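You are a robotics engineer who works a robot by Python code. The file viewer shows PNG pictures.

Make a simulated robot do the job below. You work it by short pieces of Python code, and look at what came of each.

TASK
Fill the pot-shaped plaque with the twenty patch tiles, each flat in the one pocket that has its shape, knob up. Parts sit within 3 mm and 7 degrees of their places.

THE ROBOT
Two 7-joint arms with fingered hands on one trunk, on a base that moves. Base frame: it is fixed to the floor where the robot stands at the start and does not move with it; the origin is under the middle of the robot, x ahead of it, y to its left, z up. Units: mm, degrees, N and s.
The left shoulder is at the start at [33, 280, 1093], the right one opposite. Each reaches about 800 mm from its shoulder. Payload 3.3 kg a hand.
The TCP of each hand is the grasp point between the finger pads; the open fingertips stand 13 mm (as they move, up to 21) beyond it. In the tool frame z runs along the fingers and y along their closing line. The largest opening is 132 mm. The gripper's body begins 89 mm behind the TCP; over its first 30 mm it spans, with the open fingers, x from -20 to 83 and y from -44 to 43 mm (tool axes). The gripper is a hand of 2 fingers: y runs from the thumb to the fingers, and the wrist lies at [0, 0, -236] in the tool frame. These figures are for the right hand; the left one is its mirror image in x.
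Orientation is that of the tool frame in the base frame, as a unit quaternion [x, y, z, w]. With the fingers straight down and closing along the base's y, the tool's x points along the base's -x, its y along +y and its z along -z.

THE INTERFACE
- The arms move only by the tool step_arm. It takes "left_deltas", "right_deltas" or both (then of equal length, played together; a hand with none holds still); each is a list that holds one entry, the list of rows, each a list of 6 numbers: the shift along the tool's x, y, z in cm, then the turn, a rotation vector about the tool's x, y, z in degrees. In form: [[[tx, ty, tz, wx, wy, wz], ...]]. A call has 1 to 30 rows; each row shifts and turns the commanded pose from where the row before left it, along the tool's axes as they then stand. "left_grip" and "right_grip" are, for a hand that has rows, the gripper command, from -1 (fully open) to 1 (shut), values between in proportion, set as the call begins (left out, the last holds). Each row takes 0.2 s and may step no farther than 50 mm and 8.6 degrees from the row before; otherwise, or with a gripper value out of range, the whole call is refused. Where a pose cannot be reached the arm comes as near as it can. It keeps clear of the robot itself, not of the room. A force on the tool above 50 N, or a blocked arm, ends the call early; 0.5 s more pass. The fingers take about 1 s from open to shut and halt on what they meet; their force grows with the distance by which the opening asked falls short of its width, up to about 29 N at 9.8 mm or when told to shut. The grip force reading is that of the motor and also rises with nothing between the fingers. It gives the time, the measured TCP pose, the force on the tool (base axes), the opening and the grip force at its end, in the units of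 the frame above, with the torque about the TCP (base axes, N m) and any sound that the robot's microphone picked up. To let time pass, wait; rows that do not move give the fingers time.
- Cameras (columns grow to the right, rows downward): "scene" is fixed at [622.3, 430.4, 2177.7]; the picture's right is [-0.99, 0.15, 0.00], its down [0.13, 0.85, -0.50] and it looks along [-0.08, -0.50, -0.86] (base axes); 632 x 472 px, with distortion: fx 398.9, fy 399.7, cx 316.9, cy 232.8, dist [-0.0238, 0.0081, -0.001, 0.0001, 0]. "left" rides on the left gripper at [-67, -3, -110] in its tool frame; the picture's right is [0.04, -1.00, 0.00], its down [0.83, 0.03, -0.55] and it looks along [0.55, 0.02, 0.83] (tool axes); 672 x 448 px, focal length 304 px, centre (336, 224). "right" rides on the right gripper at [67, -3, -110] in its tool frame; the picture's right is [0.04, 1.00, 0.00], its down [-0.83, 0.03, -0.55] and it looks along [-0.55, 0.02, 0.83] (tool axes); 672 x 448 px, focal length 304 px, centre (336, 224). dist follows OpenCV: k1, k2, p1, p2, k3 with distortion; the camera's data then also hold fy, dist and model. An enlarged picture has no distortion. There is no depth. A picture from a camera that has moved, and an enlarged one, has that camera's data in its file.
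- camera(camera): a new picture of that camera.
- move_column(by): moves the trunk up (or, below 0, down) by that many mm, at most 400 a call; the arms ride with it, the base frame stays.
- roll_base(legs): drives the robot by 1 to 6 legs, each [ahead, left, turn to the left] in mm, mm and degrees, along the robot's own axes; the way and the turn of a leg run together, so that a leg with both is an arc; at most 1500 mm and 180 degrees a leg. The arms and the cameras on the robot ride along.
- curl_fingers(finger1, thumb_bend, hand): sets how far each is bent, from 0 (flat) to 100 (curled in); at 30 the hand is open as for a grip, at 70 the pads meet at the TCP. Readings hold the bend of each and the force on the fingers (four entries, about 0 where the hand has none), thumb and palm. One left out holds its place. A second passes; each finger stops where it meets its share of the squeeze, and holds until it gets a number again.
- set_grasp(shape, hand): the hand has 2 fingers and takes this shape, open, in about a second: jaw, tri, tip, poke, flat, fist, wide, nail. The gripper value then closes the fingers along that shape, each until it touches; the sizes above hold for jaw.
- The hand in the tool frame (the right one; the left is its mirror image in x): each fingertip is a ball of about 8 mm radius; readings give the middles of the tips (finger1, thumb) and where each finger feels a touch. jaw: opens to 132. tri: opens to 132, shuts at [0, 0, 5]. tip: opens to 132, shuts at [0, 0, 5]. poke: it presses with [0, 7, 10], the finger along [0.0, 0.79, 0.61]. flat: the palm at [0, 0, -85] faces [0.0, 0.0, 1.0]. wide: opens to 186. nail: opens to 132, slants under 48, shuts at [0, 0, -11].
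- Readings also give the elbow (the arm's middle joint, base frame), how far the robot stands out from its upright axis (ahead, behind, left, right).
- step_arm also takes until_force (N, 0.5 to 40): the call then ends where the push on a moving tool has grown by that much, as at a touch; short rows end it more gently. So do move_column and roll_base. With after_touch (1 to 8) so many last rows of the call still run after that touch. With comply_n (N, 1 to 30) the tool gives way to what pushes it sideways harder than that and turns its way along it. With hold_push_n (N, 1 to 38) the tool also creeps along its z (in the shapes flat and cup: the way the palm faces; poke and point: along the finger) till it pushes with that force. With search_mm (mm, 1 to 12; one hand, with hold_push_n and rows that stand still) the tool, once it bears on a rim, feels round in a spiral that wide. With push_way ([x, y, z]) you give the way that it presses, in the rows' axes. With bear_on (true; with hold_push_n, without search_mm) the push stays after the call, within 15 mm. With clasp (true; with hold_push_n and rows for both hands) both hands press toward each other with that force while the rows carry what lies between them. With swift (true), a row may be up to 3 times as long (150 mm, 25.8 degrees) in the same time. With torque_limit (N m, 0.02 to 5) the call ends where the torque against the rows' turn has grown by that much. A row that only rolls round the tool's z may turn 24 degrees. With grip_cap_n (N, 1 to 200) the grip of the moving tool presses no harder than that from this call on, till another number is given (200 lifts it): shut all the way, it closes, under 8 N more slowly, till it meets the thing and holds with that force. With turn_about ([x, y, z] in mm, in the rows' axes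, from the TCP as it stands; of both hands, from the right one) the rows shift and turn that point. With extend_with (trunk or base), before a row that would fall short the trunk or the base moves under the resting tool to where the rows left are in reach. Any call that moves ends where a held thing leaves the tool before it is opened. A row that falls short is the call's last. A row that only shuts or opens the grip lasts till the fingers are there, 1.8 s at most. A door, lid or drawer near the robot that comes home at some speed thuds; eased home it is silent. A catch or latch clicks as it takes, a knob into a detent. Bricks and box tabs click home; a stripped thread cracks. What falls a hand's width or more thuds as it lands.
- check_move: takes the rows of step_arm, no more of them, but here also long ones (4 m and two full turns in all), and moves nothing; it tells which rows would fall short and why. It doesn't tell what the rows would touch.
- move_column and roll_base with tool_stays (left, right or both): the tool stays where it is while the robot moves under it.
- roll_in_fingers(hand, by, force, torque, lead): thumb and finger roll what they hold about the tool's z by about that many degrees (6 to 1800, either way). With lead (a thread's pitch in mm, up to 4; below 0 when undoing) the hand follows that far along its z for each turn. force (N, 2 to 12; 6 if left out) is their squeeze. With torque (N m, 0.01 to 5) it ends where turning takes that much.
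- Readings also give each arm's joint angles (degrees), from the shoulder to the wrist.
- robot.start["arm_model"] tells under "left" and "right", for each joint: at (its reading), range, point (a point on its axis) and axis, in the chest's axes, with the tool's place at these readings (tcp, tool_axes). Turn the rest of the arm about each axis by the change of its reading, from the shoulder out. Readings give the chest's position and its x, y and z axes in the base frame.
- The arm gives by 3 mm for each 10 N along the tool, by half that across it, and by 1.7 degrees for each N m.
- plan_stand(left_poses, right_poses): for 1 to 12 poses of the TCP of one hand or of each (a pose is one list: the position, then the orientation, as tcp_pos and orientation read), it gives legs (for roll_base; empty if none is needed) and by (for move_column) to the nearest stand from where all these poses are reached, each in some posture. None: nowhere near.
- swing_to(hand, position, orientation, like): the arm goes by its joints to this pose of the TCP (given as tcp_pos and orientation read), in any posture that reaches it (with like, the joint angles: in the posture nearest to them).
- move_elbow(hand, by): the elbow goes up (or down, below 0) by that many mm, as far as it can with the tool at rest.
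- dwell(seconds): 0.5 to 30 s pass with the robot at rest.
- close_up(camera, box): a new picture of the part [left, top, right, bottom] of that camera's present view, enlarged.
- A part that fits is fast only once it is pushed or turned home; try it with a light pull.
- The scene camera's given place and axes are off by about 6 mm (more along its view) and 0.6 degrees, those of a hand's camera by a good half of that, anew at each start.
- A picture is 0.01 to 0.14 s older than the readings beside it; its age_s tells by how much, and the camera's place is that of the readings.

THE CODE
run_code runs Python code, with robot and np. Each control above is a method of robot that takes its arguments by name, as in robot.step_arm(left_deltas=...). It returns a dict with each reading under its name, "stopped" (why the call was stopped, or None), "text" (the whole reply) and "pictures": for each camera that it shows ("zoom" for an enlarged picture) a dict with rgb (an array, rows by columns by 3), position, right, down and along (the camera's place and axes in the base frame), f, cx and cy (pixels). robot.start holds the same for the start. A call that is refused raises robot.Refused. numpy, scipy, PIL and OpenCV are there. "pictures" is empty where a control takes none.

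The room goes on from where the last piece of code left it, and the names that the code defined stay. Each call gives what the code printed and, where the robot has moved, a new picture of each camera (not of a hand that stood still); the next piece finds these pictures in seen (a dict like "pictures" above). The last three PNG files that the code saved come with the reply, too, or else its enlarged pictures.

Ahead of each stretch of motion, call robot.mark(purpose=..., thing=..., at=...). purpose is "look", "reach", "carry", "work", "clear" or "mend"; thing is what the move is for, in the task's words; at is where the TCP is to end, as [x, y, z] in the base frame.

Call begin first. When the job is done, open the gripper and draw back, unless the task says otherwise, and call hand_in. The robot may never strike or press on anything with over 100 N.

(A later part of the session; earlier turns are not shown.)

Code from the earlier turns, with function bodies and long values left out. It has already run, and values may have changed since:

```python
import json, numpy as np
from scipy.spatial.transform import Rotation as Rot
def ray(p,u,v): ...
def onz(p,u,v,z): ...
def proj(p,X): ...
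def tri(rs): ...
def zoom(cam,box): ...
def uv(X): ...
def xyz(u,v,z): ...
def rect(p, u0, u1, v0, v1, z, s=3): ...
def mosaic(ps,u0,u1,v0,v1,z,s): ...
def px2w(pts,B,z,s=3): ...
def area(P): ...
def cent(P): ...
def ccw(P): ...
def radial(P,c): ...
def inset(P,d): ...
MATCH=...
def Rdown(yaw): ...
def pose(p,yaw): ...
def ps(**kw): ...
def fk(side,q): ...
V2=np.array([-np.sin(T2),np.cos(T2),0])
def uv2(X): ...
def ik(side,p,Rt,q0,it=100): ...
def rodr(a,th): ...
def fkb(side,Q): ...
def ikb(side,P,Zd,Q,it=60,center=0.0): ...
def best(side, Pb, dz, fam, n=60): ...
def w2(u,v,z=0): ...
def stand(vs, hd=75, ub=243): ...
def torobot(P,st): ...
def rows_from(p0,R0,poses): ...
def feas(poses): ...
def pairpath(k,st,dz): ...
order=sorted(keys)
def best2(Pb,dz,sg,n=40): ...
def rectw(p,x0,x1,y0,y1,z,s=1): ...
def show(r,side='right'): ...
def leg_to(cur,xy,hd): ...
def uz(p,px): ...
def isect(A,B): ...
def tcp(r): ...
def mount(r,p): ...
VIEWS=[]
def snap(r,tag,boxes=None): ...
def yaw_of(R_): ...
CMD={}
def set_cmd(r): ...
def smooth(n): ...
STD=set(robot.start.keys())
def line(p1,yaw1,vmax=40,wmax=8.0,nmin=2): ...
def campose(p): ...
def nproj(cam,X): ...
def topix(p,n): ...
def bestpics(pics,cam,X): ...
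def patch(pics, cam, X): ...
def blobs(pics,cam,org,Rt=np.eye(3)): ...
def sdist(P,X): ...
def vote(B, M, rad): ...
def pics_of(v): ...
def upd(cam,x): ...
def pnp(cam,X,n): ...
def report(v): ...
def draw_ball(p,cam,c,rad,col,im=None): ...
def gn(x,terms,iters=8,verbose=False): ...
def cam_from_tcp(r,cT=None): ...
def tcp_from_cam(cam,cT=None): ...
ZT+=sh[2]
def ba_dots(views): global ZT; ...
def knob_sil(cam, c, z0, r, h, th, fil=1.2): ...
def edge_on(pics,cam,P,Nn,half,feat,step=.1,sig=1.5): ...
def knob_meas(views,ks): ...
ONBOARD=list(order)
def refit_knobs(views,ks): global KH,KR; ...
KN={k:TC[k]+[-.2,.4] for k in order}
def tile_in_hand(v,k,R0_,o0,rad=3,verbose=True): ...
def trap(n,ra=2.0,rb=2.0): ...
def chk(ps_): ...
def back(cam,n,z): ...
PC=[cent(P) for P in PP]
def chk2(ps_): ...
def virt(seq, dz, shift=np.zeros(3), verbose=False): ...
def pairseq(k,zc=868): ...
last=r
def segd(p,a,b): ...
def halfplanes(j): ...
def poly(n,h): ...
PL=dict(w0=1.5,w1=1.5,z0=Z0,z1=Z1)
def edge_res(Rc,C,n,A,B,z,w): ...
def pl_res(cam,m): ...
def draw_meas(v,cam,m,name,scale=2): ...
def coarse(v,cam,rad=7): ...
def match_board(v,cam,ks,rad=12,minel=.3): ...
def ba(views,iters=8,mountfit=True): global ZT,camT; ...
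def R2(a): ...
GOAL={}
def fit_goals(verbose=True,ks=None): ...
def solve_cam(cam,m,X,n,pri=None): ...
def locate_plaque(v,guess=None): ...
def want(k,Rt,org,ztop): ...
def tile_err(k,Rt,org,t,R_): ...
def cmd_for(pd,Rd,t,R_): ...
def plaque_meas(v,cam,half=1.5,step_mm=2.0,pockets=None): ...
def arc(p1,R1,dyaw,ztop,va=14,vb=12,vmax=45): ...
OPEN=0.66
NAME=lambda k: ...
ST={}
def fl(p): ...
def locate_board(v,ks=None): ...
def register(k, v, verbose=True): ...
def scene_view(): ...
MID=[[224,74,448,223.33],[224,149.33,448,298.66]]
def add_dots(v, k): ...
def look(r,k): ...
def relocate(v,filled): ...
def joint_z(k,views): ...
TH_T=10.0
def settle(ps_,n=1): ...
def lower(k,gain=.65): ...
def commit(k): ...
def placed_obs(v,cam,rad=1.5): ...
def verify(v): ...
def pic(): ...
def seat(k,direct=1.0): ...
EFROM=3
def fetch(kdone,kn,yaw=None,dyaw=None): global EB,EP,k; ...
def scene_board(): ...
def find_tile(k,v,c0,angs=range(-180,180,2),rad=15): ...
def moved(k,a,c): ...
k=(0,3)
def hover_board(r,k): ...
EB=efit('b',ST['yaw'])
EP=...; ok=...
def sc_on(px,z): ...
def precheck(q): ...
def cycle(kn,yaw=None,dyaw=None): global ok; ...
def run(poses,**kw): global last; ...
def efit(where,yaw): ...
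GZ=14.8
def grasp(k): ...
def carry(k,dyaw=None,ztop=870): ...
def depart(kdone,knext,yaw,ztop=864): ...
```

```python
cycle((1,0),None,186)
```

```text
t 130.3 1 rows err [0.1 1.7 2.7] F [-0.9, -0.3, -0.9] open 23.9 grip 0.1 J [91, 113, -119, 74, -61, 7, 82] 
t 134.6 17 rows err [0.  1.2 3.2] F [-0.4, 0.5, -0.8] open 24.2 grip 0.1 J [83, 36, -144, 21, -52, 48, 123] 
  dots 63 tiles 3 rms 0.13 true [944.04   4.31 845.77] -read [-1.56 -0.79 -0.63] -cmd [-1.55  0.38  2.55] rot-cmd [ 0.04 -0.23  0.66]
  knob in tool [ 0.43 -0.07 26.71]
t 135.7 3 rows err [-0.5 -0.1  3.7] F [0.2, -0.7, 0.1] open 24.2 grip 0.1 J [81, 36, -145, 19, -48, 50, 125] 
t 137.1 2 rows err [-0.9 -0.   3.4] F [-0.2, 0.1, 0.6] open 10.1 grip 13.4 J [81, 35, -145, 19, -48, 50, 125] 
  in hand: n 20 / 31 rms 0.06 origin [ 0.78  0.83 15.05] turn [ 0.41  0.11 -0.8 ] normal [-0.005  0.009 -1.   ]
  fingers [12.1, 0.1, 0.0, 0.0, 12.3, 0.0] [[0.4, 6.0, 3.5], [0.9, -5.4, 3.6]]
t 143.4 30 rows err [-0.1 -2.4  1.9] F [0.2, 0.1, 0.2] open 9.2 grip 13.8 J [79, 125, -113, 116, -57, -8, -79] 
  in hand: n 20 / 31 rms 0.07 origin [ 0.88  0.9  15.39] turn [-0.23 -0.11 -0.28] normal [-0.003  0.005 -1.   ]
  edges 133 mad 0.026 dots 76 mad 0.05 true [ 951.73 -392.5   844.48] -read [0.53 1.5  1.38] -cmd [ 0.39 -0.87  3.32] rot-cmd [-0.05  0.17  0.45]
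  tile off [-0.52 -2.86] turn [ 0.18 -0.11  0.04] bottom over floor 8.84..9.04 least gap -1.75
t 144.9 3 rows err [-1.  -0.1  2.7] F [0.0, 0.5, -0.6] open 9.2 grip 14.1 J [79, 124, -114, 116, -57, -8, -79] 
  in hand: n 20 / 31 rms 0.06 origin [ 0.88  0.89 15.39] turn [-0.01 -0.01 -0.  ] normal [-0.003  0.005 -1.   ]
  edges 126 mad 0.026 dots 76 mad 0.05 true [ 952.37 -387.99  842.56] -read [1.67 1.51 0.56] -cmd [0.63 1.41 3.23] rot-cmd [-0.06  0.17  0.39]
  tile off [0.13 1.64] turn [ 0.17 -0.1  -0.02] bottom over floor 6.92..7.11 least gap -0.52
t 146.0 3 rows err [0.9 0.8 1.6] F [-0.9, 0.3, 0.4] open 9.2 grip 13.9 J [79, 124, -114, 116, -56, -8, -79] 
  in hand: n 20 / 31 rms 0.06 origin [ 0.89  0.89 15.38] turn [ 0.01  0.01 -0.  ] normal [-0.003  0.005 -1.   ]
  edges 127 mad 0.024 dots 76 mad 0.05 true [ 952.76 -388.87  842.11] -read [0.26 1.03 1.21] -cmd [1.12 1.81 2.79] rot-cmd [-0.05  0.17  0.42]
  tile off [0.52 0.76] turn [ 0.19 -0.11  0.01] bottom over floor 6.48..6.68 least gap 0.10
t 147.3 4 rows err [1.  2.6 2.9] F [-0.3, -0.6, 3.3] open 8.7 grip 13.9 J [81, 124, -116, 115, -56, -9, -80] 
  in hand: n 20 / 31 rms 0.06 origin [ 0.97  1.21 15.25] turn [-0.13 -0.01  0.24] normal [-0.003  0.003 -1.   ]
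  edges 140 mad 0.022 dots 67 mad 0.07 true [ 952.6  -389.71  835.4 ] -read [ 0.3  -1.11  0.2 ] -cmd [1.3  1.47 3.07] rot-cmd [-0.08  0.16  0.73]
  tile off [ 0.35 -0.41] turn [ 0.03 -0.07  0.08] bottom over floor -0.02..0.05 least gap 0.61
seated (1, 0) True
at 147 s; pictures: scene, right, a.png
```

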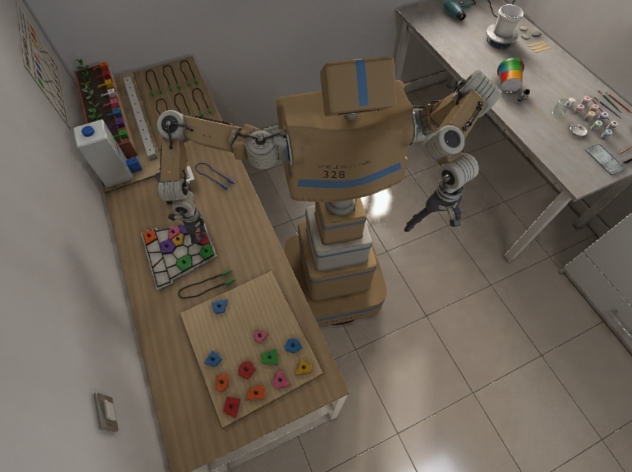

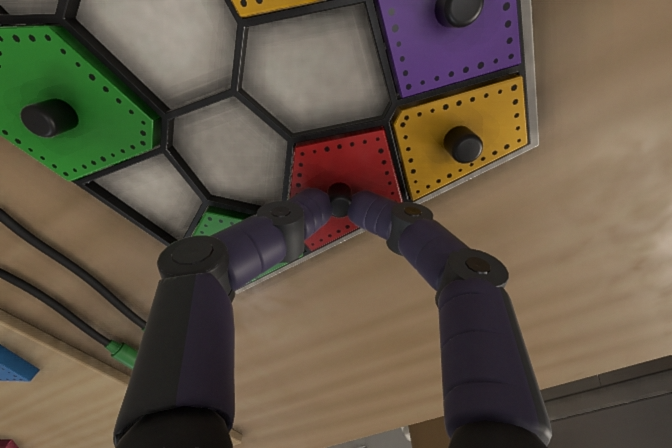

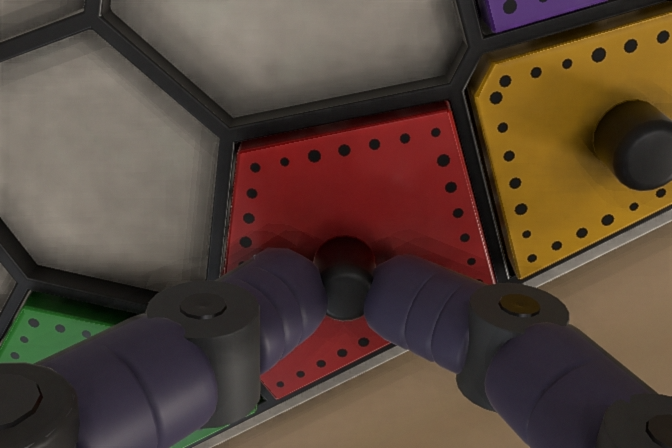

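```python
def carry(k,dyaw=None,ztop=870):
    Rt,org=ST['hand']; j=MATCH[k][0]
    x=Rt[:,0]; a=np.arctan2(x[1],x[0]); Rflat=np.array([[np.cos(a),np.sin(a),0],[np.sin(a),-np.cos(a),0],[0,0,-1]])
    pd,Rd=want(k,Rflat,org,PL['z1']+TH_T+3.0); Rc=Rdown(yaw_of(Rd)-.7)
    dy=(yaw_of(Rc)-yaw_of(CMD['R'])+180)%360-180
    if dyaw is not None: dy+=360*round((dyaw-dy)/360)
    ps_=settle(arc(pd-EP,Rc,dy,ztop-EP[2]),2)
    if not chk(ps_[:30]): return None
    robot.mark(purpose='carry',thing=NAME(k),at=fl(np.r_[pd[:2],PL['z0']+TH_T+14]))
    r=run(ps_[:30])
    if len(ps_)>30 and not r['stopped']: r=run(ps_[-1:])
    ST['yaw']+=dy
    v=look(r,k); verify(v); return v
cycle((2,2))
```

```text
t 148.4 1 rows err [0.9 2.8 2.4] F [-0.1, 0.3, 0.1] open 22.8 grip 0.1 J [81, 124, -116, 115, -56, -9, -80] 
t 152.6 18 rows err [-1.2  0.   4.4] F [-0.7, 0.4, 0.2] open 22.8 grip 0.1 J [86, 35, -109, 55, -69, 9, -45] 
  dots 123 tiles 7 rms 0.20 true [753.66  25.06 847.94] -read [ 0.46 -0.64  0.44] -cmd [-0.72 -0.63  4.87] rot-cmd [-0.11  0.18  0.86]
  knob in tool [ 0.42 -1.3  28.88]
t 153.7 3 rows err [-0.3  0.9  5.3] F [-0.1, -0.5, 2.8] open 22.8 grip 0.0 J [84, 33, -110, 52, -67, 10, -46] 
t 155.1 2 rows err [-0.3  0.7  4.9] F [-0.2, 0.4, 1.0] open 9.1 grip 6.2 J [84, 33, -110, 52, -67, 10, -46] 
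  in hand: n 15 / 24 rms 0.20 origin [ 0.6   1.52 14.05] turn [ 0.03 -0.04 -0.65] normal [-0.002  0.003 -1.   ]
  fingers [6.2, 0.1, 0.1, 0.0, 8.6, 0.0] [[1.5, 7.2, 5.1], [1.5, -5.4, 5.7]]
t 160.4 23 rows err [-0.1  0.5  2.2] F [0.8, -0.5, 0.8] open 8.9 grip 6.7 J [83, 109, -110, 104, -62, -4, 53] 
  in hand: n 14 / 24 rms 0.09 origin [ 0.72  1.62 14.34] turn [-1.01 -0.04  0.28] normal [-0.001 -0.014 -1.   ]
  edges 318 mad 0.024 dots 91 mad 0.08 true [ 972.74 -304.53  841.73] -read [-0.66 -0.63  0.13] -cmd [-0.72 -0.12  2.31] rot-cmd [0.07 0.01 0.95]
  tile off [-0.42 -0.97] turn [ 0.72  0.53 -0.03] bottom over floor 6.86..7.56 least gap 0.12
   (2, 1) n 26 off [-0.48 -0.33] turn 0.01 rms 0.14 | free fit: tilt [-0.02  0.02] d [ 0.04 -0.01 -0.03] rms 0.14
   (1, 0) n 17 off [ 0.38 -0.44] turn 0.05 rms 0.07 | free fit: tilt [-0.02  0.14] d [-0.01  0.01  0.07] rms 0.06
t 161.1 3 rows err [-0.2  0.5  1.9] F [-0.8, -1.0, -0.3] open 8.9 grip 6.5 J [83, 109, -110, 104, -62, -4, 53] 
  in hand: n 14 / 24 rms 0.10 origin [ 0.72  1.62 14.35] turn [-0.01  0.01 -0.  ] normal [-0.001 -0.015 -1.   ]
  edges 312 mad 0.026 dots 136 mad 0.06 true [ 972.55 -304.14  840.95] -read [-1.05 -0.94 -0.35] -cmd [-1.23 -0.49  1.53] rot-cmd [0.08 0.   0.95]
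  tile off [-0.6  -0.58] turn [ 0.73  0.53 -0.03] bottom over floor 6.07..6.78 least gap 0.22
t 162.4 4 rows err [0.  0.2 2.6] F [-0.1, -0.3, -0.2] open 8.9 grip 6.0 J [82, 108, -111, 103, -60, -4, 53] 
  in hand: n 14 / 24 rms 0.09 origin [ 0.73  1.67 14.33] turn [-0.2  -0.03 -0.06] normal [-0.    -0.018 -1.   ]
  edges 307 mad 0.024 dots 133 mad 0.08 true [ 973.85 -304.23  835.24] -read [-0.35 -1.13  0.04] -cmd [-0.33 -0.96  2.66] rot-cmd [0.08 0.02 0.94]
  tile off [ 0.65 -0.63] turn [0.91 0.63 0.02] bottom over floor 0.29..1.15 least gap 0.50
seated (2, 2) True
at 162 s; pictures: scene, right, a.png
```

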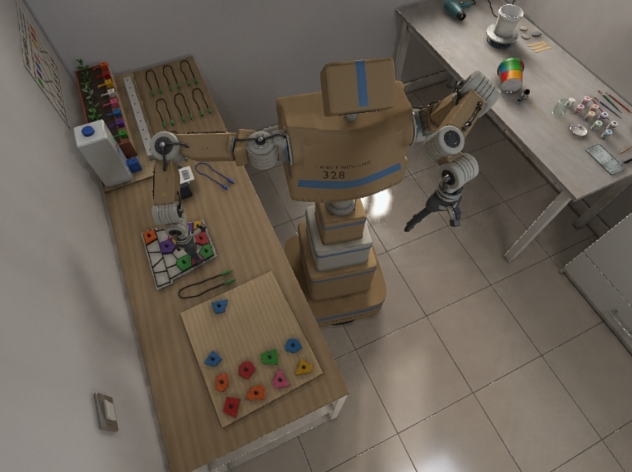

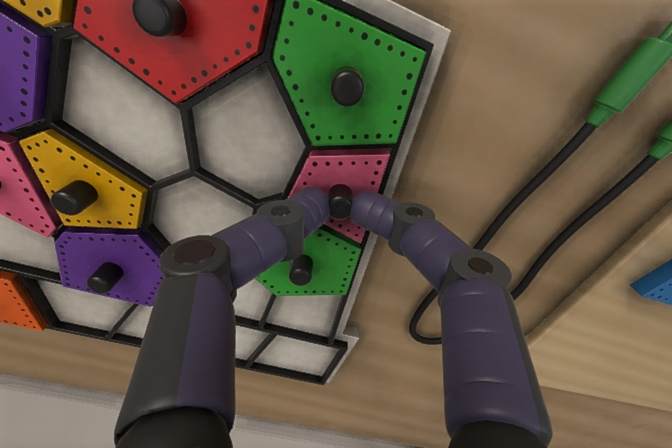

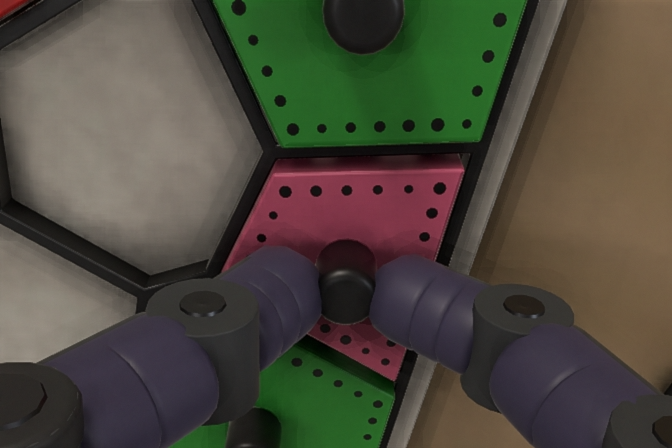

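```python
def lower(k,gain=.65):
    off,w,gap,hb=ST['err']; p_=CMD['p'].copy(); Rc=CMD['R']
    xy=p_[:2]-(gain*off if np.linalg.norm(off)>.3 else 0)
    dz=hb.mean()+.8; zs=[max(hb.min()-6.8,.6)]; zs+=[zs[0]+(dz-zs[0])*s for s in (.4,.8,1)]
    r=run([(np.r_[xy,p_[2]-z],Rc) for z in zs],until_force=8)
    e0=ST['t'][2]-p_[2]
    v=look(r,k); off,w,gap,hb=ST['err']
    if r['stopped']: CMD['p'][2]=ST['t'][2]-e0
    return hb.max()<1.6 and gap>-.4
cycle((0,1))
```

```text
t 163.6 1 rows err [-0.2  0.4  2.4] F [0.0, -0.5, -0.2] open 23.4 grip 0.0 J [82, 108, -111, 104, -60, -4, 53] 
t 166.3 12 rows err [-0.2  0.8  2.8] F [1.2, 0.2, -0.6] open 22.5 grip 0.2 J [82, 70, -101, 83, -69, 0, 72] 
  dots 15 tiles 1 rms 0.05 true [ 890.7  -101.92  846.08] -read [-0.6  -1.12  0.48] -cmd [-0.81 -0.34  3.25] rot-cmd [ 0.02 -0.03  0.93]
  knob in tool [ 0.66  0.33 27.02]
t 167.4 3 rows err [-1.4  1.6  3.3] F [0.0, -0.1, 0.0] open 22.6 grip 0.0 J [80, 69, -102, 82, -67, 0, 72] 
t 168.6 2 rows err [-1.5  1.9  3.2] F [0.3, -0.4, -0.5] open 8.3 grip 13.9 J [80, 69, -102, 82, -67, 0, 72] 
  in hand: n 19 / 29 rms 0.09 origin [ 0.37  1.38 14.22] turn [-0.42  0.01 -0.14] normal [-0.001 -0.007 -1.   ]
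  fingers [12.2, 0.1, 0.1, 0.1, 12.5, 0.0] [[-0.1, 7.0, 4.4], [-0.5, -5.0, 5.1]]
t 172.3 17 rows err [0.8 0.8 2.8] F [0.1, 0.0, -1.1] open 8.3 grip 13.8 J [85, 102, -123, 52, -57, 23, 93] 
  in hand: n 19 / 29 rms 0.09 origin [ 0.47  1.42 14.27] turn [ 0.82 -0.03  0.58] normal [-0.     0.007 -1.   ]
  edges 56 mad 0.018 dots 102 mad 0.07 true [1137.07 -384.2   843.77] -read [-0.93 -0.2   0.17] -cmd [-0.1   0.58  2.98] rot-cmd [-0.05 -0.17  0.61]
  tile off [ 0.74 -0.72] turn [-0.33  0.11 -0.67] bottom over floor 9.21..9.56 least gap -0.21
t 173.1 3 rows err [0.2 0.  2.1] F [-0.1, 0.4, -0.1] open 8.3 grip 14.5 J [85, 103, -124, 53, -56, 23, 93] 
  in hand: n 19 / 29 rms 0.08 origin [ 0.49  1.42 14.24] turn [0.03 0.02 0.04] normal [-0.     0.007 -1.   ]
  edges 82 mad 0.019 dots 109 mad 0.07 true [1135.56 -382.82  841.32] -read [-1.24  1.38  0.62] -cmd [-1.03  1.4   2.74] rot-cmd [ 0.06 -0.08  0.85]
  tile off [-0.81  0.77] turn [0.05 0.14 0.1 ] bottom over floor 6.87..7.03 least gap 0.34
t 174.4 3 rows err [0.8 0.4 0.6] F [0.0, -0.2, -0.2] open 8.3 grip 13.9 J [85, 102, -124, 52, -56, 24, 93] 
  in hand: n 19 / 29 rms 0.09 origin [ 0.5   1.42 14.25] turn [ 0.01 -0.    0.02] normal [-0.     0.008 -1.   ]
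  edges 71 mad 0.014 dots 108 mad 0.07 true [1136.23 -383.2   841.1 ] -read [-1.77  1.2   1.9 ] -cmd [-1.    1.62  2.52] rot-cmd [ 0.12 -0.08  0.84]
  tile off [-0.15  0.41] turn [0.1  0.15 0.07] bottom over floor 6.64..6.84 least gap 0.63
t 175.5 4 rows err [0.4 0.8 3.3] F [-0.6, -0.6, -0.2] open 8.3 grip 14.1 J [86, 102, -127, 52, -54, 25, 95] 
  in hand: n 19 / 29 rms 0.08 origin [ 0.47  1.48 14.28] turn [-0.1  -0.16 -0.08] normal [ 0.002  0.006 -1.   ]
  edges 72 mad 0.016 dots 108 mad 0.07 true [1135.9  -383.21  834.3 ] -read [-1.8   1.09 -0.1 ] -cmd [-1.42  1.87  3.25] rot-cmd [ 0.04 -0.06  0.82]
  tile off [-0.42  0.41] turn [-0.01 -0.02  0.12] bottom over floor -0.12..-0.09 least gap 0.66
seated (0, 1) True
at 176 s; pictures: scene, right, a.png
```

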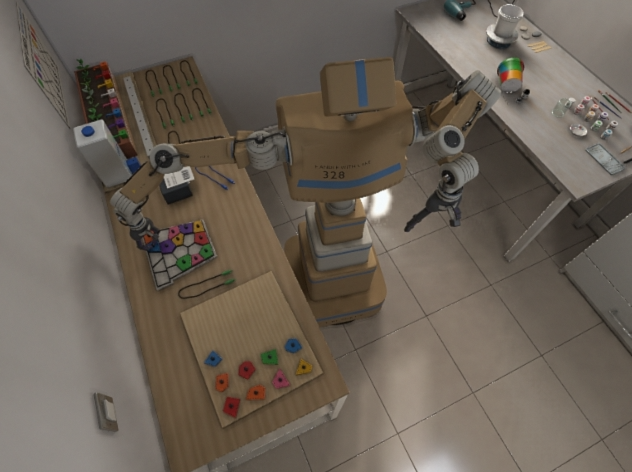

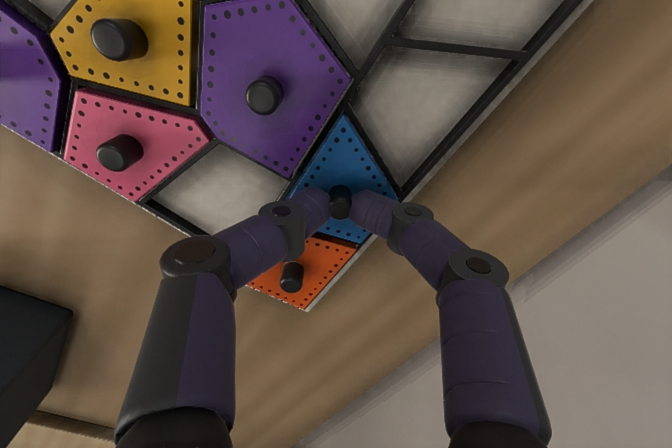

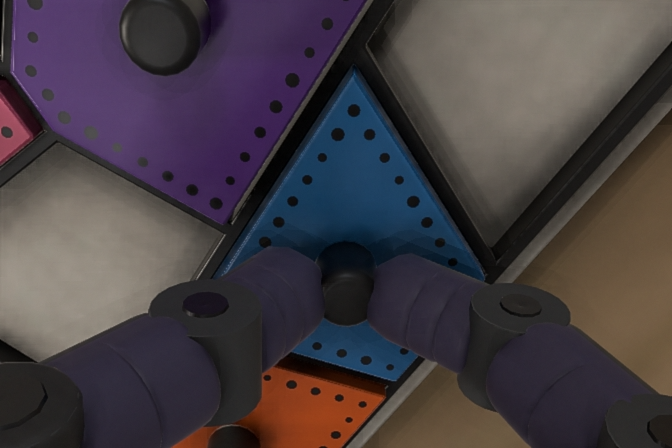

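```python
rem=[q for q in order if q in ONBOARD]; print(rem)
def virt(seq,dz,shift):
    y=yaw_of(CMD['R'])
    P0=CMD['p']+[0,0,30]
    return chk2([(P0,Rdown(y))]+[(np.array(P,float)-[0,0,dz+3]-shift,Rdown(20)) for P in seq])
def pairseq(q,zc=870):
    a=KN[q];b=PC[MATCH[q][0]]
    return [[*a,zc],[*a,831],[*a,zc],[*b,zc],[*b,831],[*b,zc],[*a,zc]]
for dz in (0,-20):
    for s_ in (0,50,80,110,140,170,200,230):
        print(dz,s_,' '.join('%d%d'%q if virt(pairseq(q),dz,V2*s_)=='ok' else '..' for q in rem))
```

```text
[(2, 0), (3, 0), (3, 1), (3, 2), (3, 3), (4, 0), (4, 1), (4, 2), (4, 3)]
0 0 .. .. .. .. 33 .. .. .. ..
0 50 .. .. .. 32 33 .. .. .. ..
0 80 20 .. 31 32 33 .. .. .. 43
0 110 20 .. 31 32 33 .. .. 42 43
0 140 20 .. 31 .. 33 .. .. .. 43
0 170 20 30 31 .. 33 .. 41 .. 43
0 200 20 30 31 .. 33 .. 41 .. ..
0 230 20 30 31 .. 33 .. 41 .. ..
-20 0 .. .. .. .. 33 .. .. .. ..
-20 50 .. .. .. 32 33 .. .. .. ..
-20 80 20 .. 31 32 33 .. .. .. 43
-20 110 20 .. 31 32 33 .. .. 42 43
-20 140 20 .. 31 32 33 .. .. 42 43
-20 170 20 30 31 .. 33 .. 41 .. 43
-20 200 20 30 31 .. 33 .. 41 .. 43
-20 230 20 30 31 .. 33 40 41 .. ..
at 176 s; pictures: scene
```

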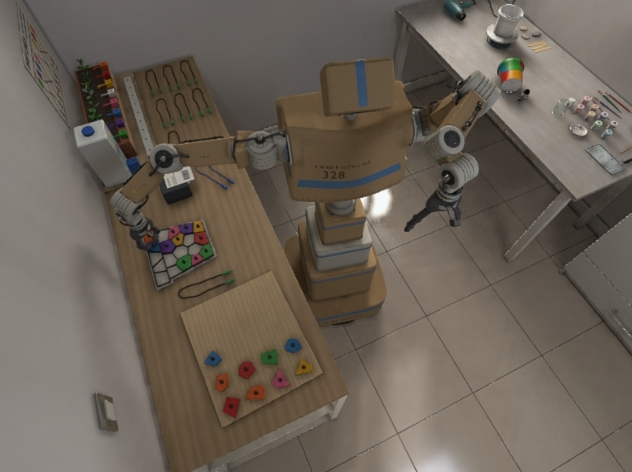

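```python
for s_ in (105,120,135,235,250):
    print(s_,' '.join('%d%d'%q if virt(pairseq(q),-15,V2*s_)=='ok' else '..' for q in rem))
def restand(kdone,kn,yaw,s_,dz,uaim=241):
    global EB,k,ok,last,EFROM
    cur=last['robot x, y, heading']; ub,vb=uv2(np.array(cur[:2])); xy=w2(uaim,vb+s_)[:2]; sh=np.r_[xy-cur[:2],0]
    EB=efit('b',yaw); zend=ZT+29-dz if dz else ZT+40
    zend=max(zend,ZT+42)
    ps_=arc(np.r_[KN[kn],zend]-sh-EB,Rdown(yaw),yaw-ST['yaw'],zend-EB[2]+2,vb=1)
    if not chk(ps_): return None
    commit(kdone)
    robot.mark(purpose='clear',thing=NAME(kdone),at=fl(ST['t']))
    r=run([(CMD['p'].copy(),CMD['R'])],right_grip=OPEN)
    if r['right_opening']<18: return None
    robot.mark(purpose='reach',thing=NAME(kn),at=fl(np.r_[KN[kn],ZT+14]))
    r0=run(ps_); ST['yaw']=yaw
    r=robot.roll_base(legs=[leg_to(cur,xy,cur[2])]); last=r; show(r); print(r.get('cut short'),uv2(np.array(r['robot x, y, heading'][:2])))
    # carry the commanded pose along with the chest
    h=lambda q:np.degrees(np.arctan2(q['chest axes'][0][1],q['chest axes'][0][0]))
    dh=h(r)-h(r0); Rz=Rot.from_euler('z',dh,degrees=True)
    CMD['p']=CMD['p']+np.r_[(tcp(r)[0]-tcp(r0)[0])[:2],0]; CMD['R']=Rz*CMD['R']; ST['yaw']+=dh; print('turned',dh,'hand',tcp(r)[0],'aim',KN[kn])
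    return r
r=restand(k,(2,0),-20,120,-15)
```

```text
105 20 .. 31 32 33 .. .. 42 43
120 20 .. 31 32 33 .. .. 42 43
135 20 .. 31 32 33 .. .. 42 43
235 20 30 31 .. 33 40 41 .. ..
250 20 30 31 .. 33 40 41 .. ..
t 176.8 1 rows err [0.3 0.6 3.1] F [0.7, 0.5, -0.6] open 26.1 grip 10.3 J [86, 102, -127, 52, -54, 25, 95] 
t 180.4 15 rows err [-0.6  0.4  0.9] F [0.3, 0.2, 0.2] open 22.7 grip 0.1 J [87, 51, -115, 38, -69, 20, 105] 
t 182.4 stop None pos [916.3, 86.7, 862.5] q [0.174, 0.985, -0.001, -0.001] F [0.4, -0.4, 0.6] open 22.7 grip 0.0
   J [87.6, 51.2, -115.8, 38.6, -69.8, 20.4, 105.2] base [348.6, -347.1, 93.6] chest [351.4, -344.4, 1244.1]
None [ 238.672 -430.158]
turned -0.0057185512792017335 hand [916.3  86.7 862.5] aim [916.427  82.654]
at 182 s; pictures: scene, right, left
```

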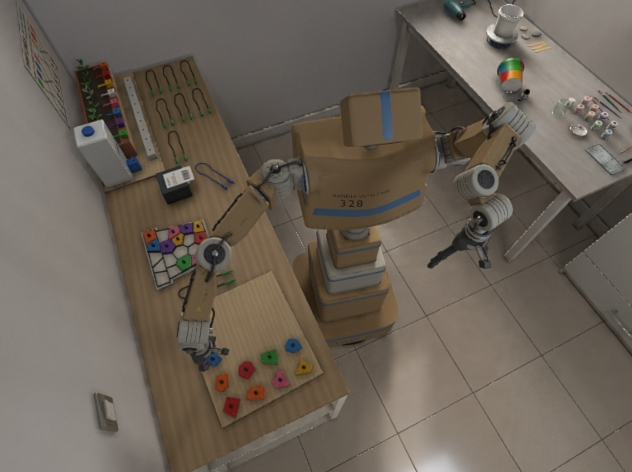

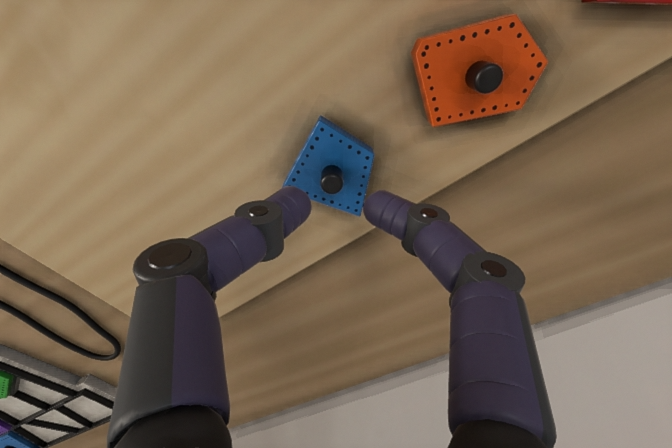

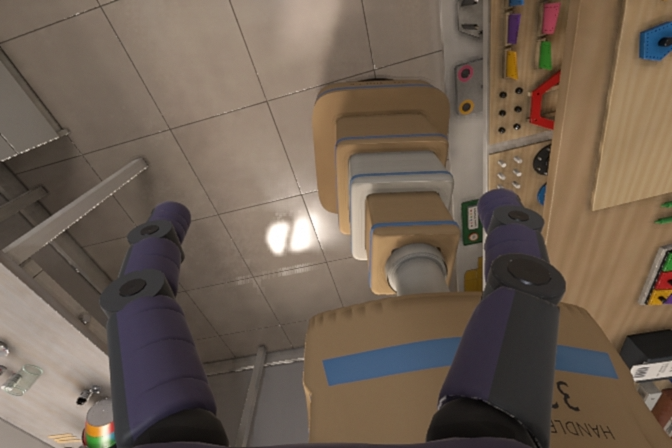

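```python
k=(2,0); ok=False
r=robot.move_column(by=-15); last=r; CMD['p']=CMD['p']+[0,0,-15]; print(tcp(r)[0]-CMD['p'])
v=hover_board(r,k)
if v is not None and grasp(k):
    EP=efit('p',ST['yaw']+np.degrees(GOAL[k][0]))
    if carry(k) is not None: ok=seat(k)
print(ok); pic()
```

```text
[-0.446 -0.131  0.613]
  dots 48 tiles 2 rms 0.14 true [916.3   85.69 846.72] -read [-0.2  -0.51  1.32] -cmd [-0.64 -0.65  1.94] rot-cmd [-0.23  0.07  0.49]
  knob in tool [-1.13 -2.7  27.68]
t 184.4 3 rows err [-0.7 -0.8  1.8] F [0.6, 0.5, -1.2] open 22.7 grip 0.2 J [78, 47, -92, 23, -77, 7, 90] 
t 185.9 2 rows err [-0.7 -0.7  1.7] F [-0.3, -0.1, 0.1] open 6.8 grip 14.3 J [78, 47, -92, 23, -77, 7, 90] 
  in hand: n 16 / 26 rms 0.12 origin [-0.79  0.12 14.25] turn [ 1.2   0.21 -0.18] normal [-0.004  0.017 -1.   ]
  fingers [13.5, 0.0, 0.0, 0.0, 13.6, 0.0] [[0.4, 5.8, 5.4], [0.0, -5.8, 4.2]]
t 191.1 26 rows err [-1.8 -1.6  2.7] F [0.2, -0.4, 0.9] open 6.5 grip 13.5 J [68, 112, -108, 77, -53, 15, -70] 
  in hand: n 16 / 26 rms 0.18 origin [-0.89  0.04 14.11] turn [-0.09  0.01 -0.04] normal [-0.004  0.015 -1.   ]
  edges 162 mad 0.026 dots 60 mad 0.08 true [1056.02 -267.97  843.84] -read [-0.28  0.43  0.64] -cmd [-2.12 -1.14  3.33] rot-cmd [-0.15  0.02  0.39]
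  tile off [-2.6  -1.76] turn [ 0.29 -0.77 -0.27] bottom over floor 9.20..9.90 least gap -2.00
   (2, 2) n 13 off [ 0.43 -0.52] turn 0.08 rms 0.11 | free fit: tilt [0.01 0.09] d [0.02 0.   0.02] rms 0.09
t 191.8 3 rows err [-1.9 -2.   2.6] F [0.8, -0.1, -0.3] open 6.5 grip 14.2 J [68, 111, -108, 76, -53, 16, -70] 
  in hand: n 16 / 26 rms 0.18 origin [-0.88  0.04 14.09] turn [0.02 0.   0.01] normal [-0.004  0.016 -1.   ]
  edges 156 mad 0.029 dots 76 mad 0.09 true [1058.09 -267.    842.19] -read [-0.21  0.5   1.29] -cmd [-2.07 -1.54  3.89] rot-cmd [-0.19  0.04  0.38]
  tile off [-0.52 -0.81] turn [ 0.26 -0.77 -0.29] bottom over floor 7.58..8.26 least gap 0.21
t 192.9 4 rows err [-1.9 -1.7  5. ] F [0.0, -0.4, 5.2] open 6.6 grip 14.5 J [69, 110, -111, 75, -50, 16, -69] 
  in hand: n 16 / 26 rms 0.22 origin [-0.94  0.1  13.92] turn [-0.7  -0.14  0.01] normal [-0.002  0.003 -1.   ]
  edges 155 mad 0.027 dots 68 mad 0.08 true [1058.93 -266.77  834.35] -read [ 0.33 -0.17 -0.15] -cmd [-1.56 -1.84  4.8 ] rot-cmd [-0.17  0.05  0.35]
  tile off [ 0.24 -0.57] turn [-0.1  -0.16 -0.32] bottom over floor 0.18..0.38 least gap 0.30
True
at 193 s; pictures: scene, right, left, a.png
```

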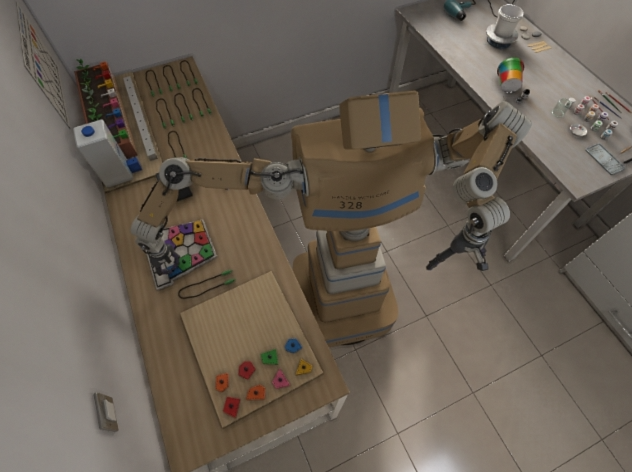

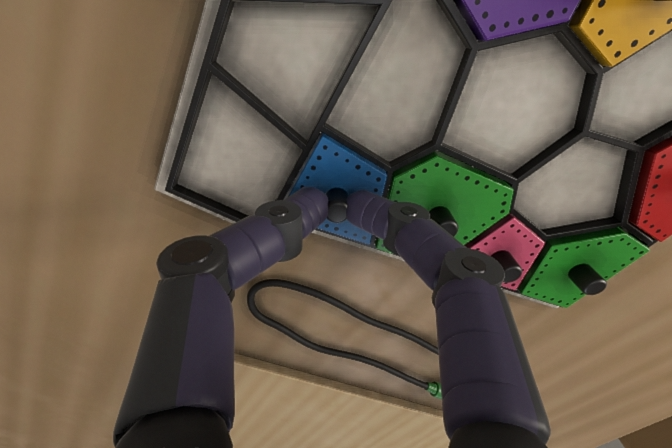

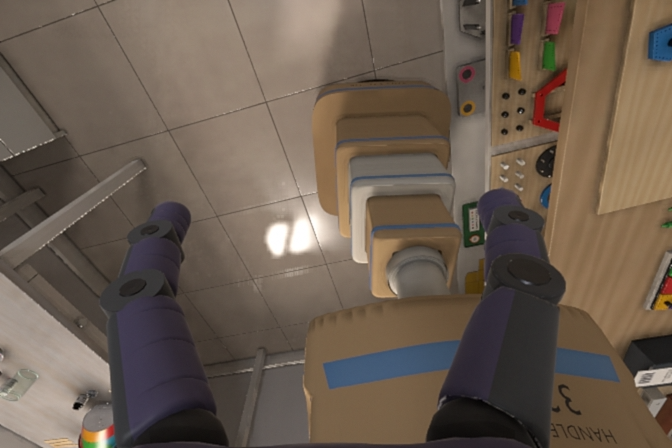

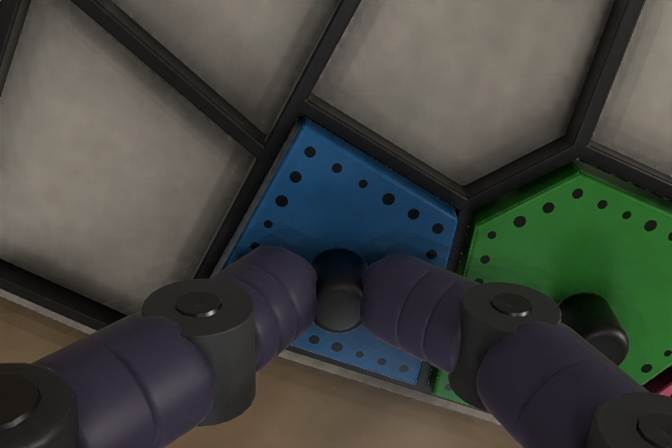

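```python
STANDS=[[i for i,q in enumerate(VIEWS) if q['tag']=='hov20'][0]]
def efit(where,yaw):
    rows=[];ys=[];zs=[]
    def row(pl,y,sts):
        c,s=np.cos(y),np.sin(y); a=[1,0,pl-.5,0,c,-s];b=[0,1,0,pl-.5,s,c]
        for f in sts: a+=[f,0];b+=[0,f]
        return [a,b]
    for i,vv in enumerate(VIEWS):
        if i<EFROM or 'cmd' not in vv or 'cam' not in vv or not (vv['tag'].startswith(('pk','hov'))): continue
        t,R_=tcp_from_cam(vv['cam']); e=t-vv['cmd'][0]
        if vv['tag'].startswith('pk') and t[2]<838: continue
        pl=float(vv['tag'].startswith('pk') or vv['tag'].startswith('hover17'))
        rows+=row(pl,np.radians(yaw_of(vv['cmd'][1])),[float(i>=s) for s in STANDS]); ys+=list(e[:2]); zs.append((pl,e[2]))
    A=np.array(rows); w=np.repeat(.93**np.arange(len(A)//2)[::-1],2)
    x=np.linalg.solve(A.T@(A*w[:,None])+np.diag([.02,.02,.3,.3,.5,.5]+[.1,.1]*len(STANDS)),A.T@(np.array(ys)*w))
    pl=float(where=='p'); zz=[z for p,z in zs if p==pl][-2:]+[z for p,z in zs][-3:]
    return np.r_[np.array(row(pl,np.radians(yaw),[1.]*len(STANDS)))@x,np.mean(zz)]
cycle((4,3))
```

```text
t 194.8 1 rows err [-1.9 -2.1  3.5] F [0.5, 0.6, 0.0] open 20.9 grip 0.0 J [69, 110, -111, 75, -50, 16, -69] 
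t 199.8 21 rows err [-0.2 -0.1  1.8] F [-0.3, 0.2, 0.7] open 20.2 grip 0.1 J [88, 22, -111, 54, -70, 10, -4] 
  dots 65 tiles 3 rms 0.20 true [621.04 154.95 844.26] -read [ 1.04 -0.85 -0.74] -cmd [ 0.86 -0.92  1.07] rot-cmd [-0.19 -0.09  0.36]
  knob in tool [-1.08  2.05 25.2 ]
t 200.7 3 rows err [-1.6 -1.8  0.3] F [0.5, -0.3, 0.6] open 20.2 grip 0.1 J [87, 21, -111, 54, -69, 10, -4] 
t 201.8 2 rows err [-1.5 -1.7  0.3] F [0.4, 0.0, 0.4] open 7.2 grip 13.9 J [87, 21, -111, 54, -69, 10, -4] 
  in hand: n 19 / 27 rms 0.27 origin [-1.45  0.5  14.53] turn [ 0.09  0.2  -0.26] normal [ 0.     0.003 -1.   ]
  fingers [11.0, 0.1, 0.1, 0.1, 11.2, 0.0] [[-0.8, 5.6, 4.9], [-0.6, -5.9, 5.0]]
t 207.4 24 rows err [-0.5 -1.7  1.7] F [0.0, -0.4, -0.6] open 7.5 grip 14.2 J [80, 105, -120, 51, -57, 25, 51] 
  in hand: n 18 / 27 rms 0.08 origin [-2.26  0.55 14.35] turn [ 2.   -0.07  1.29] normal [ 0.001  0.038 -0.999]
  edges 133 mad 0.050 dots 125 mad 0.17 true [1108.21 -294.89  842.19] -read [-1.89 -0.99  0.29] -cmd [-2.37 -2.69  2.01] rot-cmd [-0.2  -0.14  0.31]
  tile off [ 0.4  -2.16] turn [-2.36 -0.07 -1.68] bottom over floor 6.90..9.07 least gap -1.60
   (0, 1) n 16 off [-0.36 -0.88] turn 0.05 rms 0.06 | free fit: tilt [-0.03  0.03] d [ 0.08 -0.1  -0.14] rms 0.04
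   (2, 0) n 24 off [0.33 0.56] turn 0.07 rms 0.16 | free fit: tilt [ 0.12 -0.06] d [ 0.01  0.01 -0.06] rms 0.15
t 208.1 3 rows err [-2.3 -3.9  2.6] F [-0.2, -0.7, 0.6] open 7.5 grip 13.8 J [81, 106, -120, 52, -56, 26, 49] 
  in hand: n 18 / 27 rms 0.08 origin [-2.29  0.51 14.43] turn [-1.05 -0.06  0.02] normal [ 0.002  0.019 -1.   ]
  edges 95 mad 0.076 dots 133 mad 0.11 true [1107.82 -293.23  843.19] -read [-0.18  1.17  0.39] -cmd [-2.45 -2.71  3.01] rot-cmd [-0.2   0.02  0.39]
  tile off [-0.04  0.02] turn [ 0.69  0.07 -0.19] bottom over floor 8.24..8.88 least gap 0.84
t 209.4 4 rows err [-1.1 -1.1  3.1] F [-0.6, 1.2, 3.0] open 7.5 grip 14.3 J [82, 105, -124, 51, -53, 27, 51] 
  in hand: n 18 / 27 rms 0.08 origin [-2.33  0.61 14.41] turn [ 0.69 -0.12 -0.24] normal [ 0.004  0.032 -0.999]
  edges 138 mad 0.059 dots 120 mad 0.12 true [1107.2  -292.92  834.5 ] -read [-2.   -1.32  0.7 ] -cmd [-3.07 -2.41  3.77] rot-cmd [-0.19  0.03  0.38]
  tile off [-0.62  0.43] turn [ 0.   -0.03  0.04] bottom over floor -0.04..-0.02 least gap 0.57
seated (4, 3) True
at 209 s; pictures: scene, right, a.png
```

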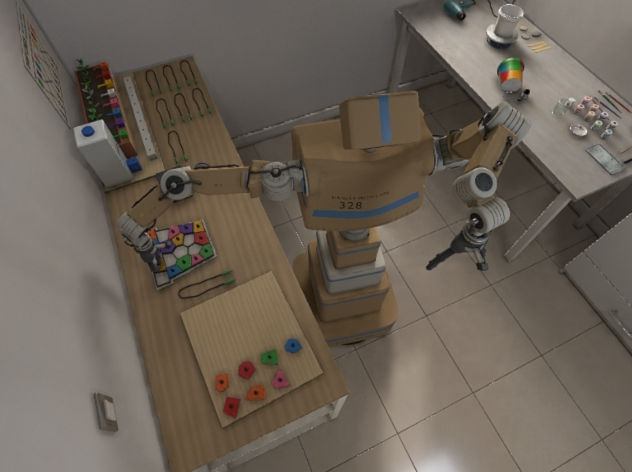

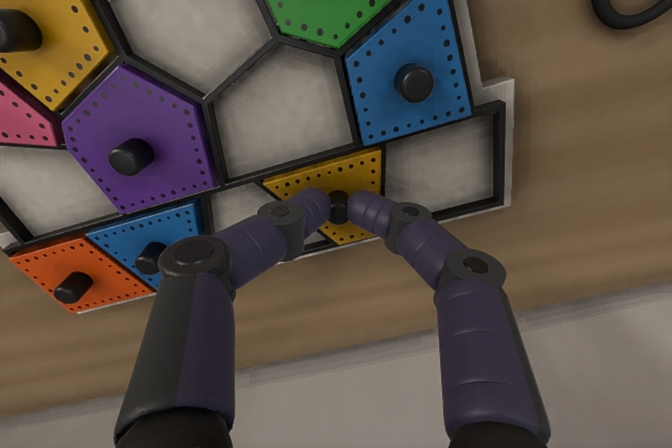

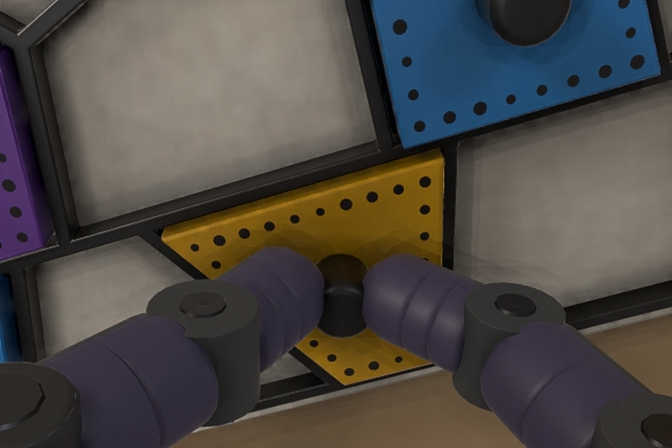

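```python
cycle((4,2),-8,170)
```

```text
t 210.7 1 rows err [-0.9 -0.9  3. ] F [0.1, 1.8, 4.1] open 27.0 grip 0.0 J [82, 105, -124, 51, -53, 28, 51] 
t 215.4 21 rows err [-0.1  0.5  2.7] F [0.8, 0.4, 0.1] open 22.4 grip 0.1 J [86, 17, -122, 25, -70, 27, 115] 
  dots 168 tiles 7 rms 0.27 true [700.24 184.02 847.58] -read [-1.26 -0.68  0.68] -cmd [-1.41 -0.23  3.34] rot-cmd [-0.12  0.02  0.38]
  knob in tool [ 0.2  -1.52 28.53]
t 216.3 3 rows err [-1.3  1.5  3. ] F [-0.6, -0.7, 2.7] open 22.4 grip 0.1 J [84, 15, -125, 22, -67, 30, 117] 
t 217.2 2 rows err [-0.8 -0.3  2.8] F [-0.4, -1.2, 2.2] open 5.8 grip 12.5 J [84, 15, -125, 23, -67, 30, 117] 
  in hand: n 20 / 30 rms 0.22 origin [ 0.22  0.83 15.24] turn [-0.08  0.12  0.09] normal [-0.002 -0.004 -1.   ]
  fingers [2.5, 0.0, 0.0, 0.0, 4.5, 0.1] [[0.4, 6.9, 6.8], [0.3, -10.0, 10.9]]
t 223.0 28 rows err [-2.6 -2.1  4. ] F [0.2, -0.3, -1.0] open 7.9 grip 6.1 J [70, 104, -129, 48, -40, 39, -107] 
  in hand: n 20 / 30 rms 0.19 origin [ 0.56  1.13 14.65] turn [ 0.3  -0.03 -1.14] normal [-0.002  0.002 -1.   ]
  edges 248 mad 0.034 dots 203 mad 0.09 true [1127.95 -333.27  845.7 ] -read [0.05 0.23 0.4 ] -cmd [-2.57 -1.84  4.39] rot-cmd [-0.06  0.1   0.3 ]
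  tile off [-1.47 -1.04] turn [ 0.   -0.02  0.74] bottom over floor 10.90..10.91 least gap -0.77
   (4, 3) n 9 off [-0.55  0.29] turn 0.06 rms 0.26 | free fit: tilt [-0.05  0.33] d [ 0.   -0.01  0.04] rms 0.23
t 223.7 3 rows err [-3.3 -2.1  3.4] F [-0.1, -0.2, -0.5] open 7.9 grip 6.5 J [71, 103, -133, 47, -38, 40, -105] 
  in hand: n 20 / 30 rms 0.19 origin [ 0.57  1.13 14.65] turn [ 0.02  0.01 -0.01] normal [-0.002  0.002 -1.   ]
  edges 241 mad 0.032 dots 184 mad 0.09 true [1129.2  -332.61  841.06] -read [0.8  0.09 0.26] -cmd [-2.47 -1.99  3.65] rot-cmd [-0.14  0.14  0.42]
  tile off [-0.23 -0.41] turn [-0.06  0.02  0.24] bottom over floor 6.23..6.30 least gap 0.54
t 225.0 4 rows err [-1.8 -2.5  3.5] F [0.1, 0.3, 3.8] open 8.4 grip 11.9 J [74, 102, -138, 46, -35, 41, -102] 
  in hand: n 20 / 30 rms 0.22 origin [ 0.66  1.15 14.12] turn [-0.01  0.11 -0.02] normal [-0.004  0.002 -1.   ]
  edges 225 mad 0.033 dots 192 mad 0.09 true [1129.49 -332.45  834.32] -read [-0.51  0.45  0.52] -cmd [-2.33 -2.1   3.99] rot-cmd [-0.09  0.08  0.41]
  tile off [ 0.14 -0.28] turn [-0.06 -0.14  0.25] bottom over floor -0.00..0.15 least gap 0.71
seated (4, 2) True
at 225 s; pictures: scene, right, a.png
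```

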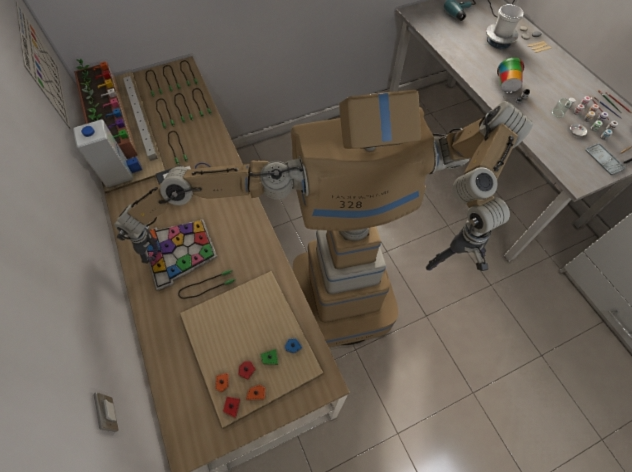

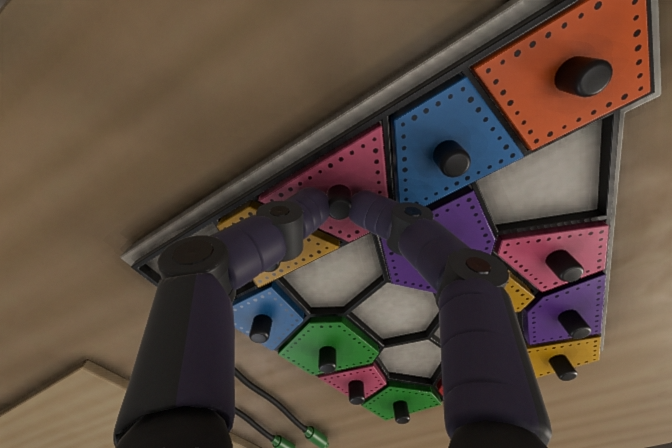

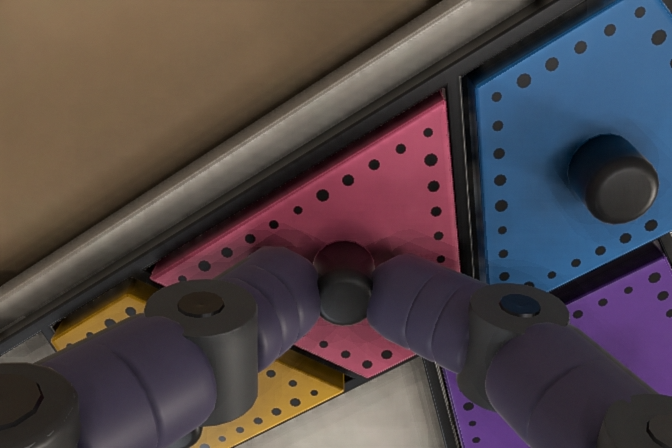

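```python
cycle((3,2),65)
```

```text
t 226.3 1 rows err [-1.9 -2.3  3.3] F [0.4, 1.1, 1.9] open 24.9 grip 13.7 J [74, 102, -138, 46, -35, 41, -102] 
t 230.9 21 rows err [-0.5 -0.2  1.9] F [-0.1, -0.5, -0.3] open 21.5 grip 0.1 J [88, 44, -108, 73, -70, 4, 58] 
  dots 101 tiles 5 rms 0.22 true [727.78 104.11 844.87] -read [-0.22 -1.69  0.07] -cmd [-0.7  -1.89  1.97] rot-cmd [-0.29  0.15  0.3 ]
  knob in tool [-0.07  0.68 25.81]
t 231.8 3 rows err [-1.5  1.1  2.6] F [-0.2, 0.3, -0.9] open 21.5 grip 0.0 J [87, 44, -108, 71, -69, 4, 57] 
t 233.2 2 rows err [-1.6  1.1  2.6] F [-0.2, -0.5, 0.2] open 6.8 grip 13.6 J [87, 44, -108, 71, -69, 4, 57] 
  in hand: n 19 / 30 rms 0.25 origin [ 1.67  1.09 14.29] turn [-0.14  0.26  0.06] normal [ 0.001 -0.002 -1.   ]
  fingers [13.0, 0.0, 0.1, 0.1, 13.3, 0.0] [[1.4, 7.0, 5.4], [1.2, -5.9, 5.2]]
t 238.3 23 rows err [-2.3 -1.4  2.8] F [0.2, 0.3, -0.2] open 7.2 grip 14.2 J [76, 117, -135, 54, -40, 35, -115] 
  in hand: n 19 / 30 rms 0.31 origin [ 1.6   0.93 14.48] turn [ 0.87 -0.29  0.14] normal [ 0.006  0.013 -1.   ]
  edges 163 mad 0.040 dots 249 mad 0.09 true [1103.22 -428.14  842.26] -read [ 0.22 -0.04  0.06] -cmd [-2.1  -1.42  2.82] rot-cmd [-0.12 -0.03  0.54]
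  tile off [-0.53  0.24] turn [ 0.7   0.06 -0.3 ] bottom over floor 7.34..8.02 least gap 0.33
   (4, 2) n 30 off [0.26 1.11] turn -0.02 rms 0.22 | free fit: tilt [ 0.06 -0.03] d [-0.01  0.03 -0.04] rms 0.21
t 239.5 4 rows err [-1.9 -2.2  2.4] F [0.7, -0.5, 1.6] open 7.6 grip 13.8 J [78, 116, -138, 53, -39, 35, -114] 
  in hand: n 19 / 30 rms 0.28 origin [ 1.77  1.   14.2 ] turn [-0.59  0.12 -0.54] normal [ 0.004  0.003 -1.   ]
  edges 152 mad 0.050 dots 219 mad 0.09 true [1103.02 -428.13  834.3 ] -read [-0.78  0.97  0.9 ] -cmd [-2.65 -1.26  3.33] rot-cmd [-0.19  0.    0.31]
  tile off [-0.62  0.1 ] turn [0.04 0.18 0.01] bottom over floor -0.13..0.04 least gap 0.40
seated (3, 2) True
at 239 s; pictures: scene, right, a.png
```

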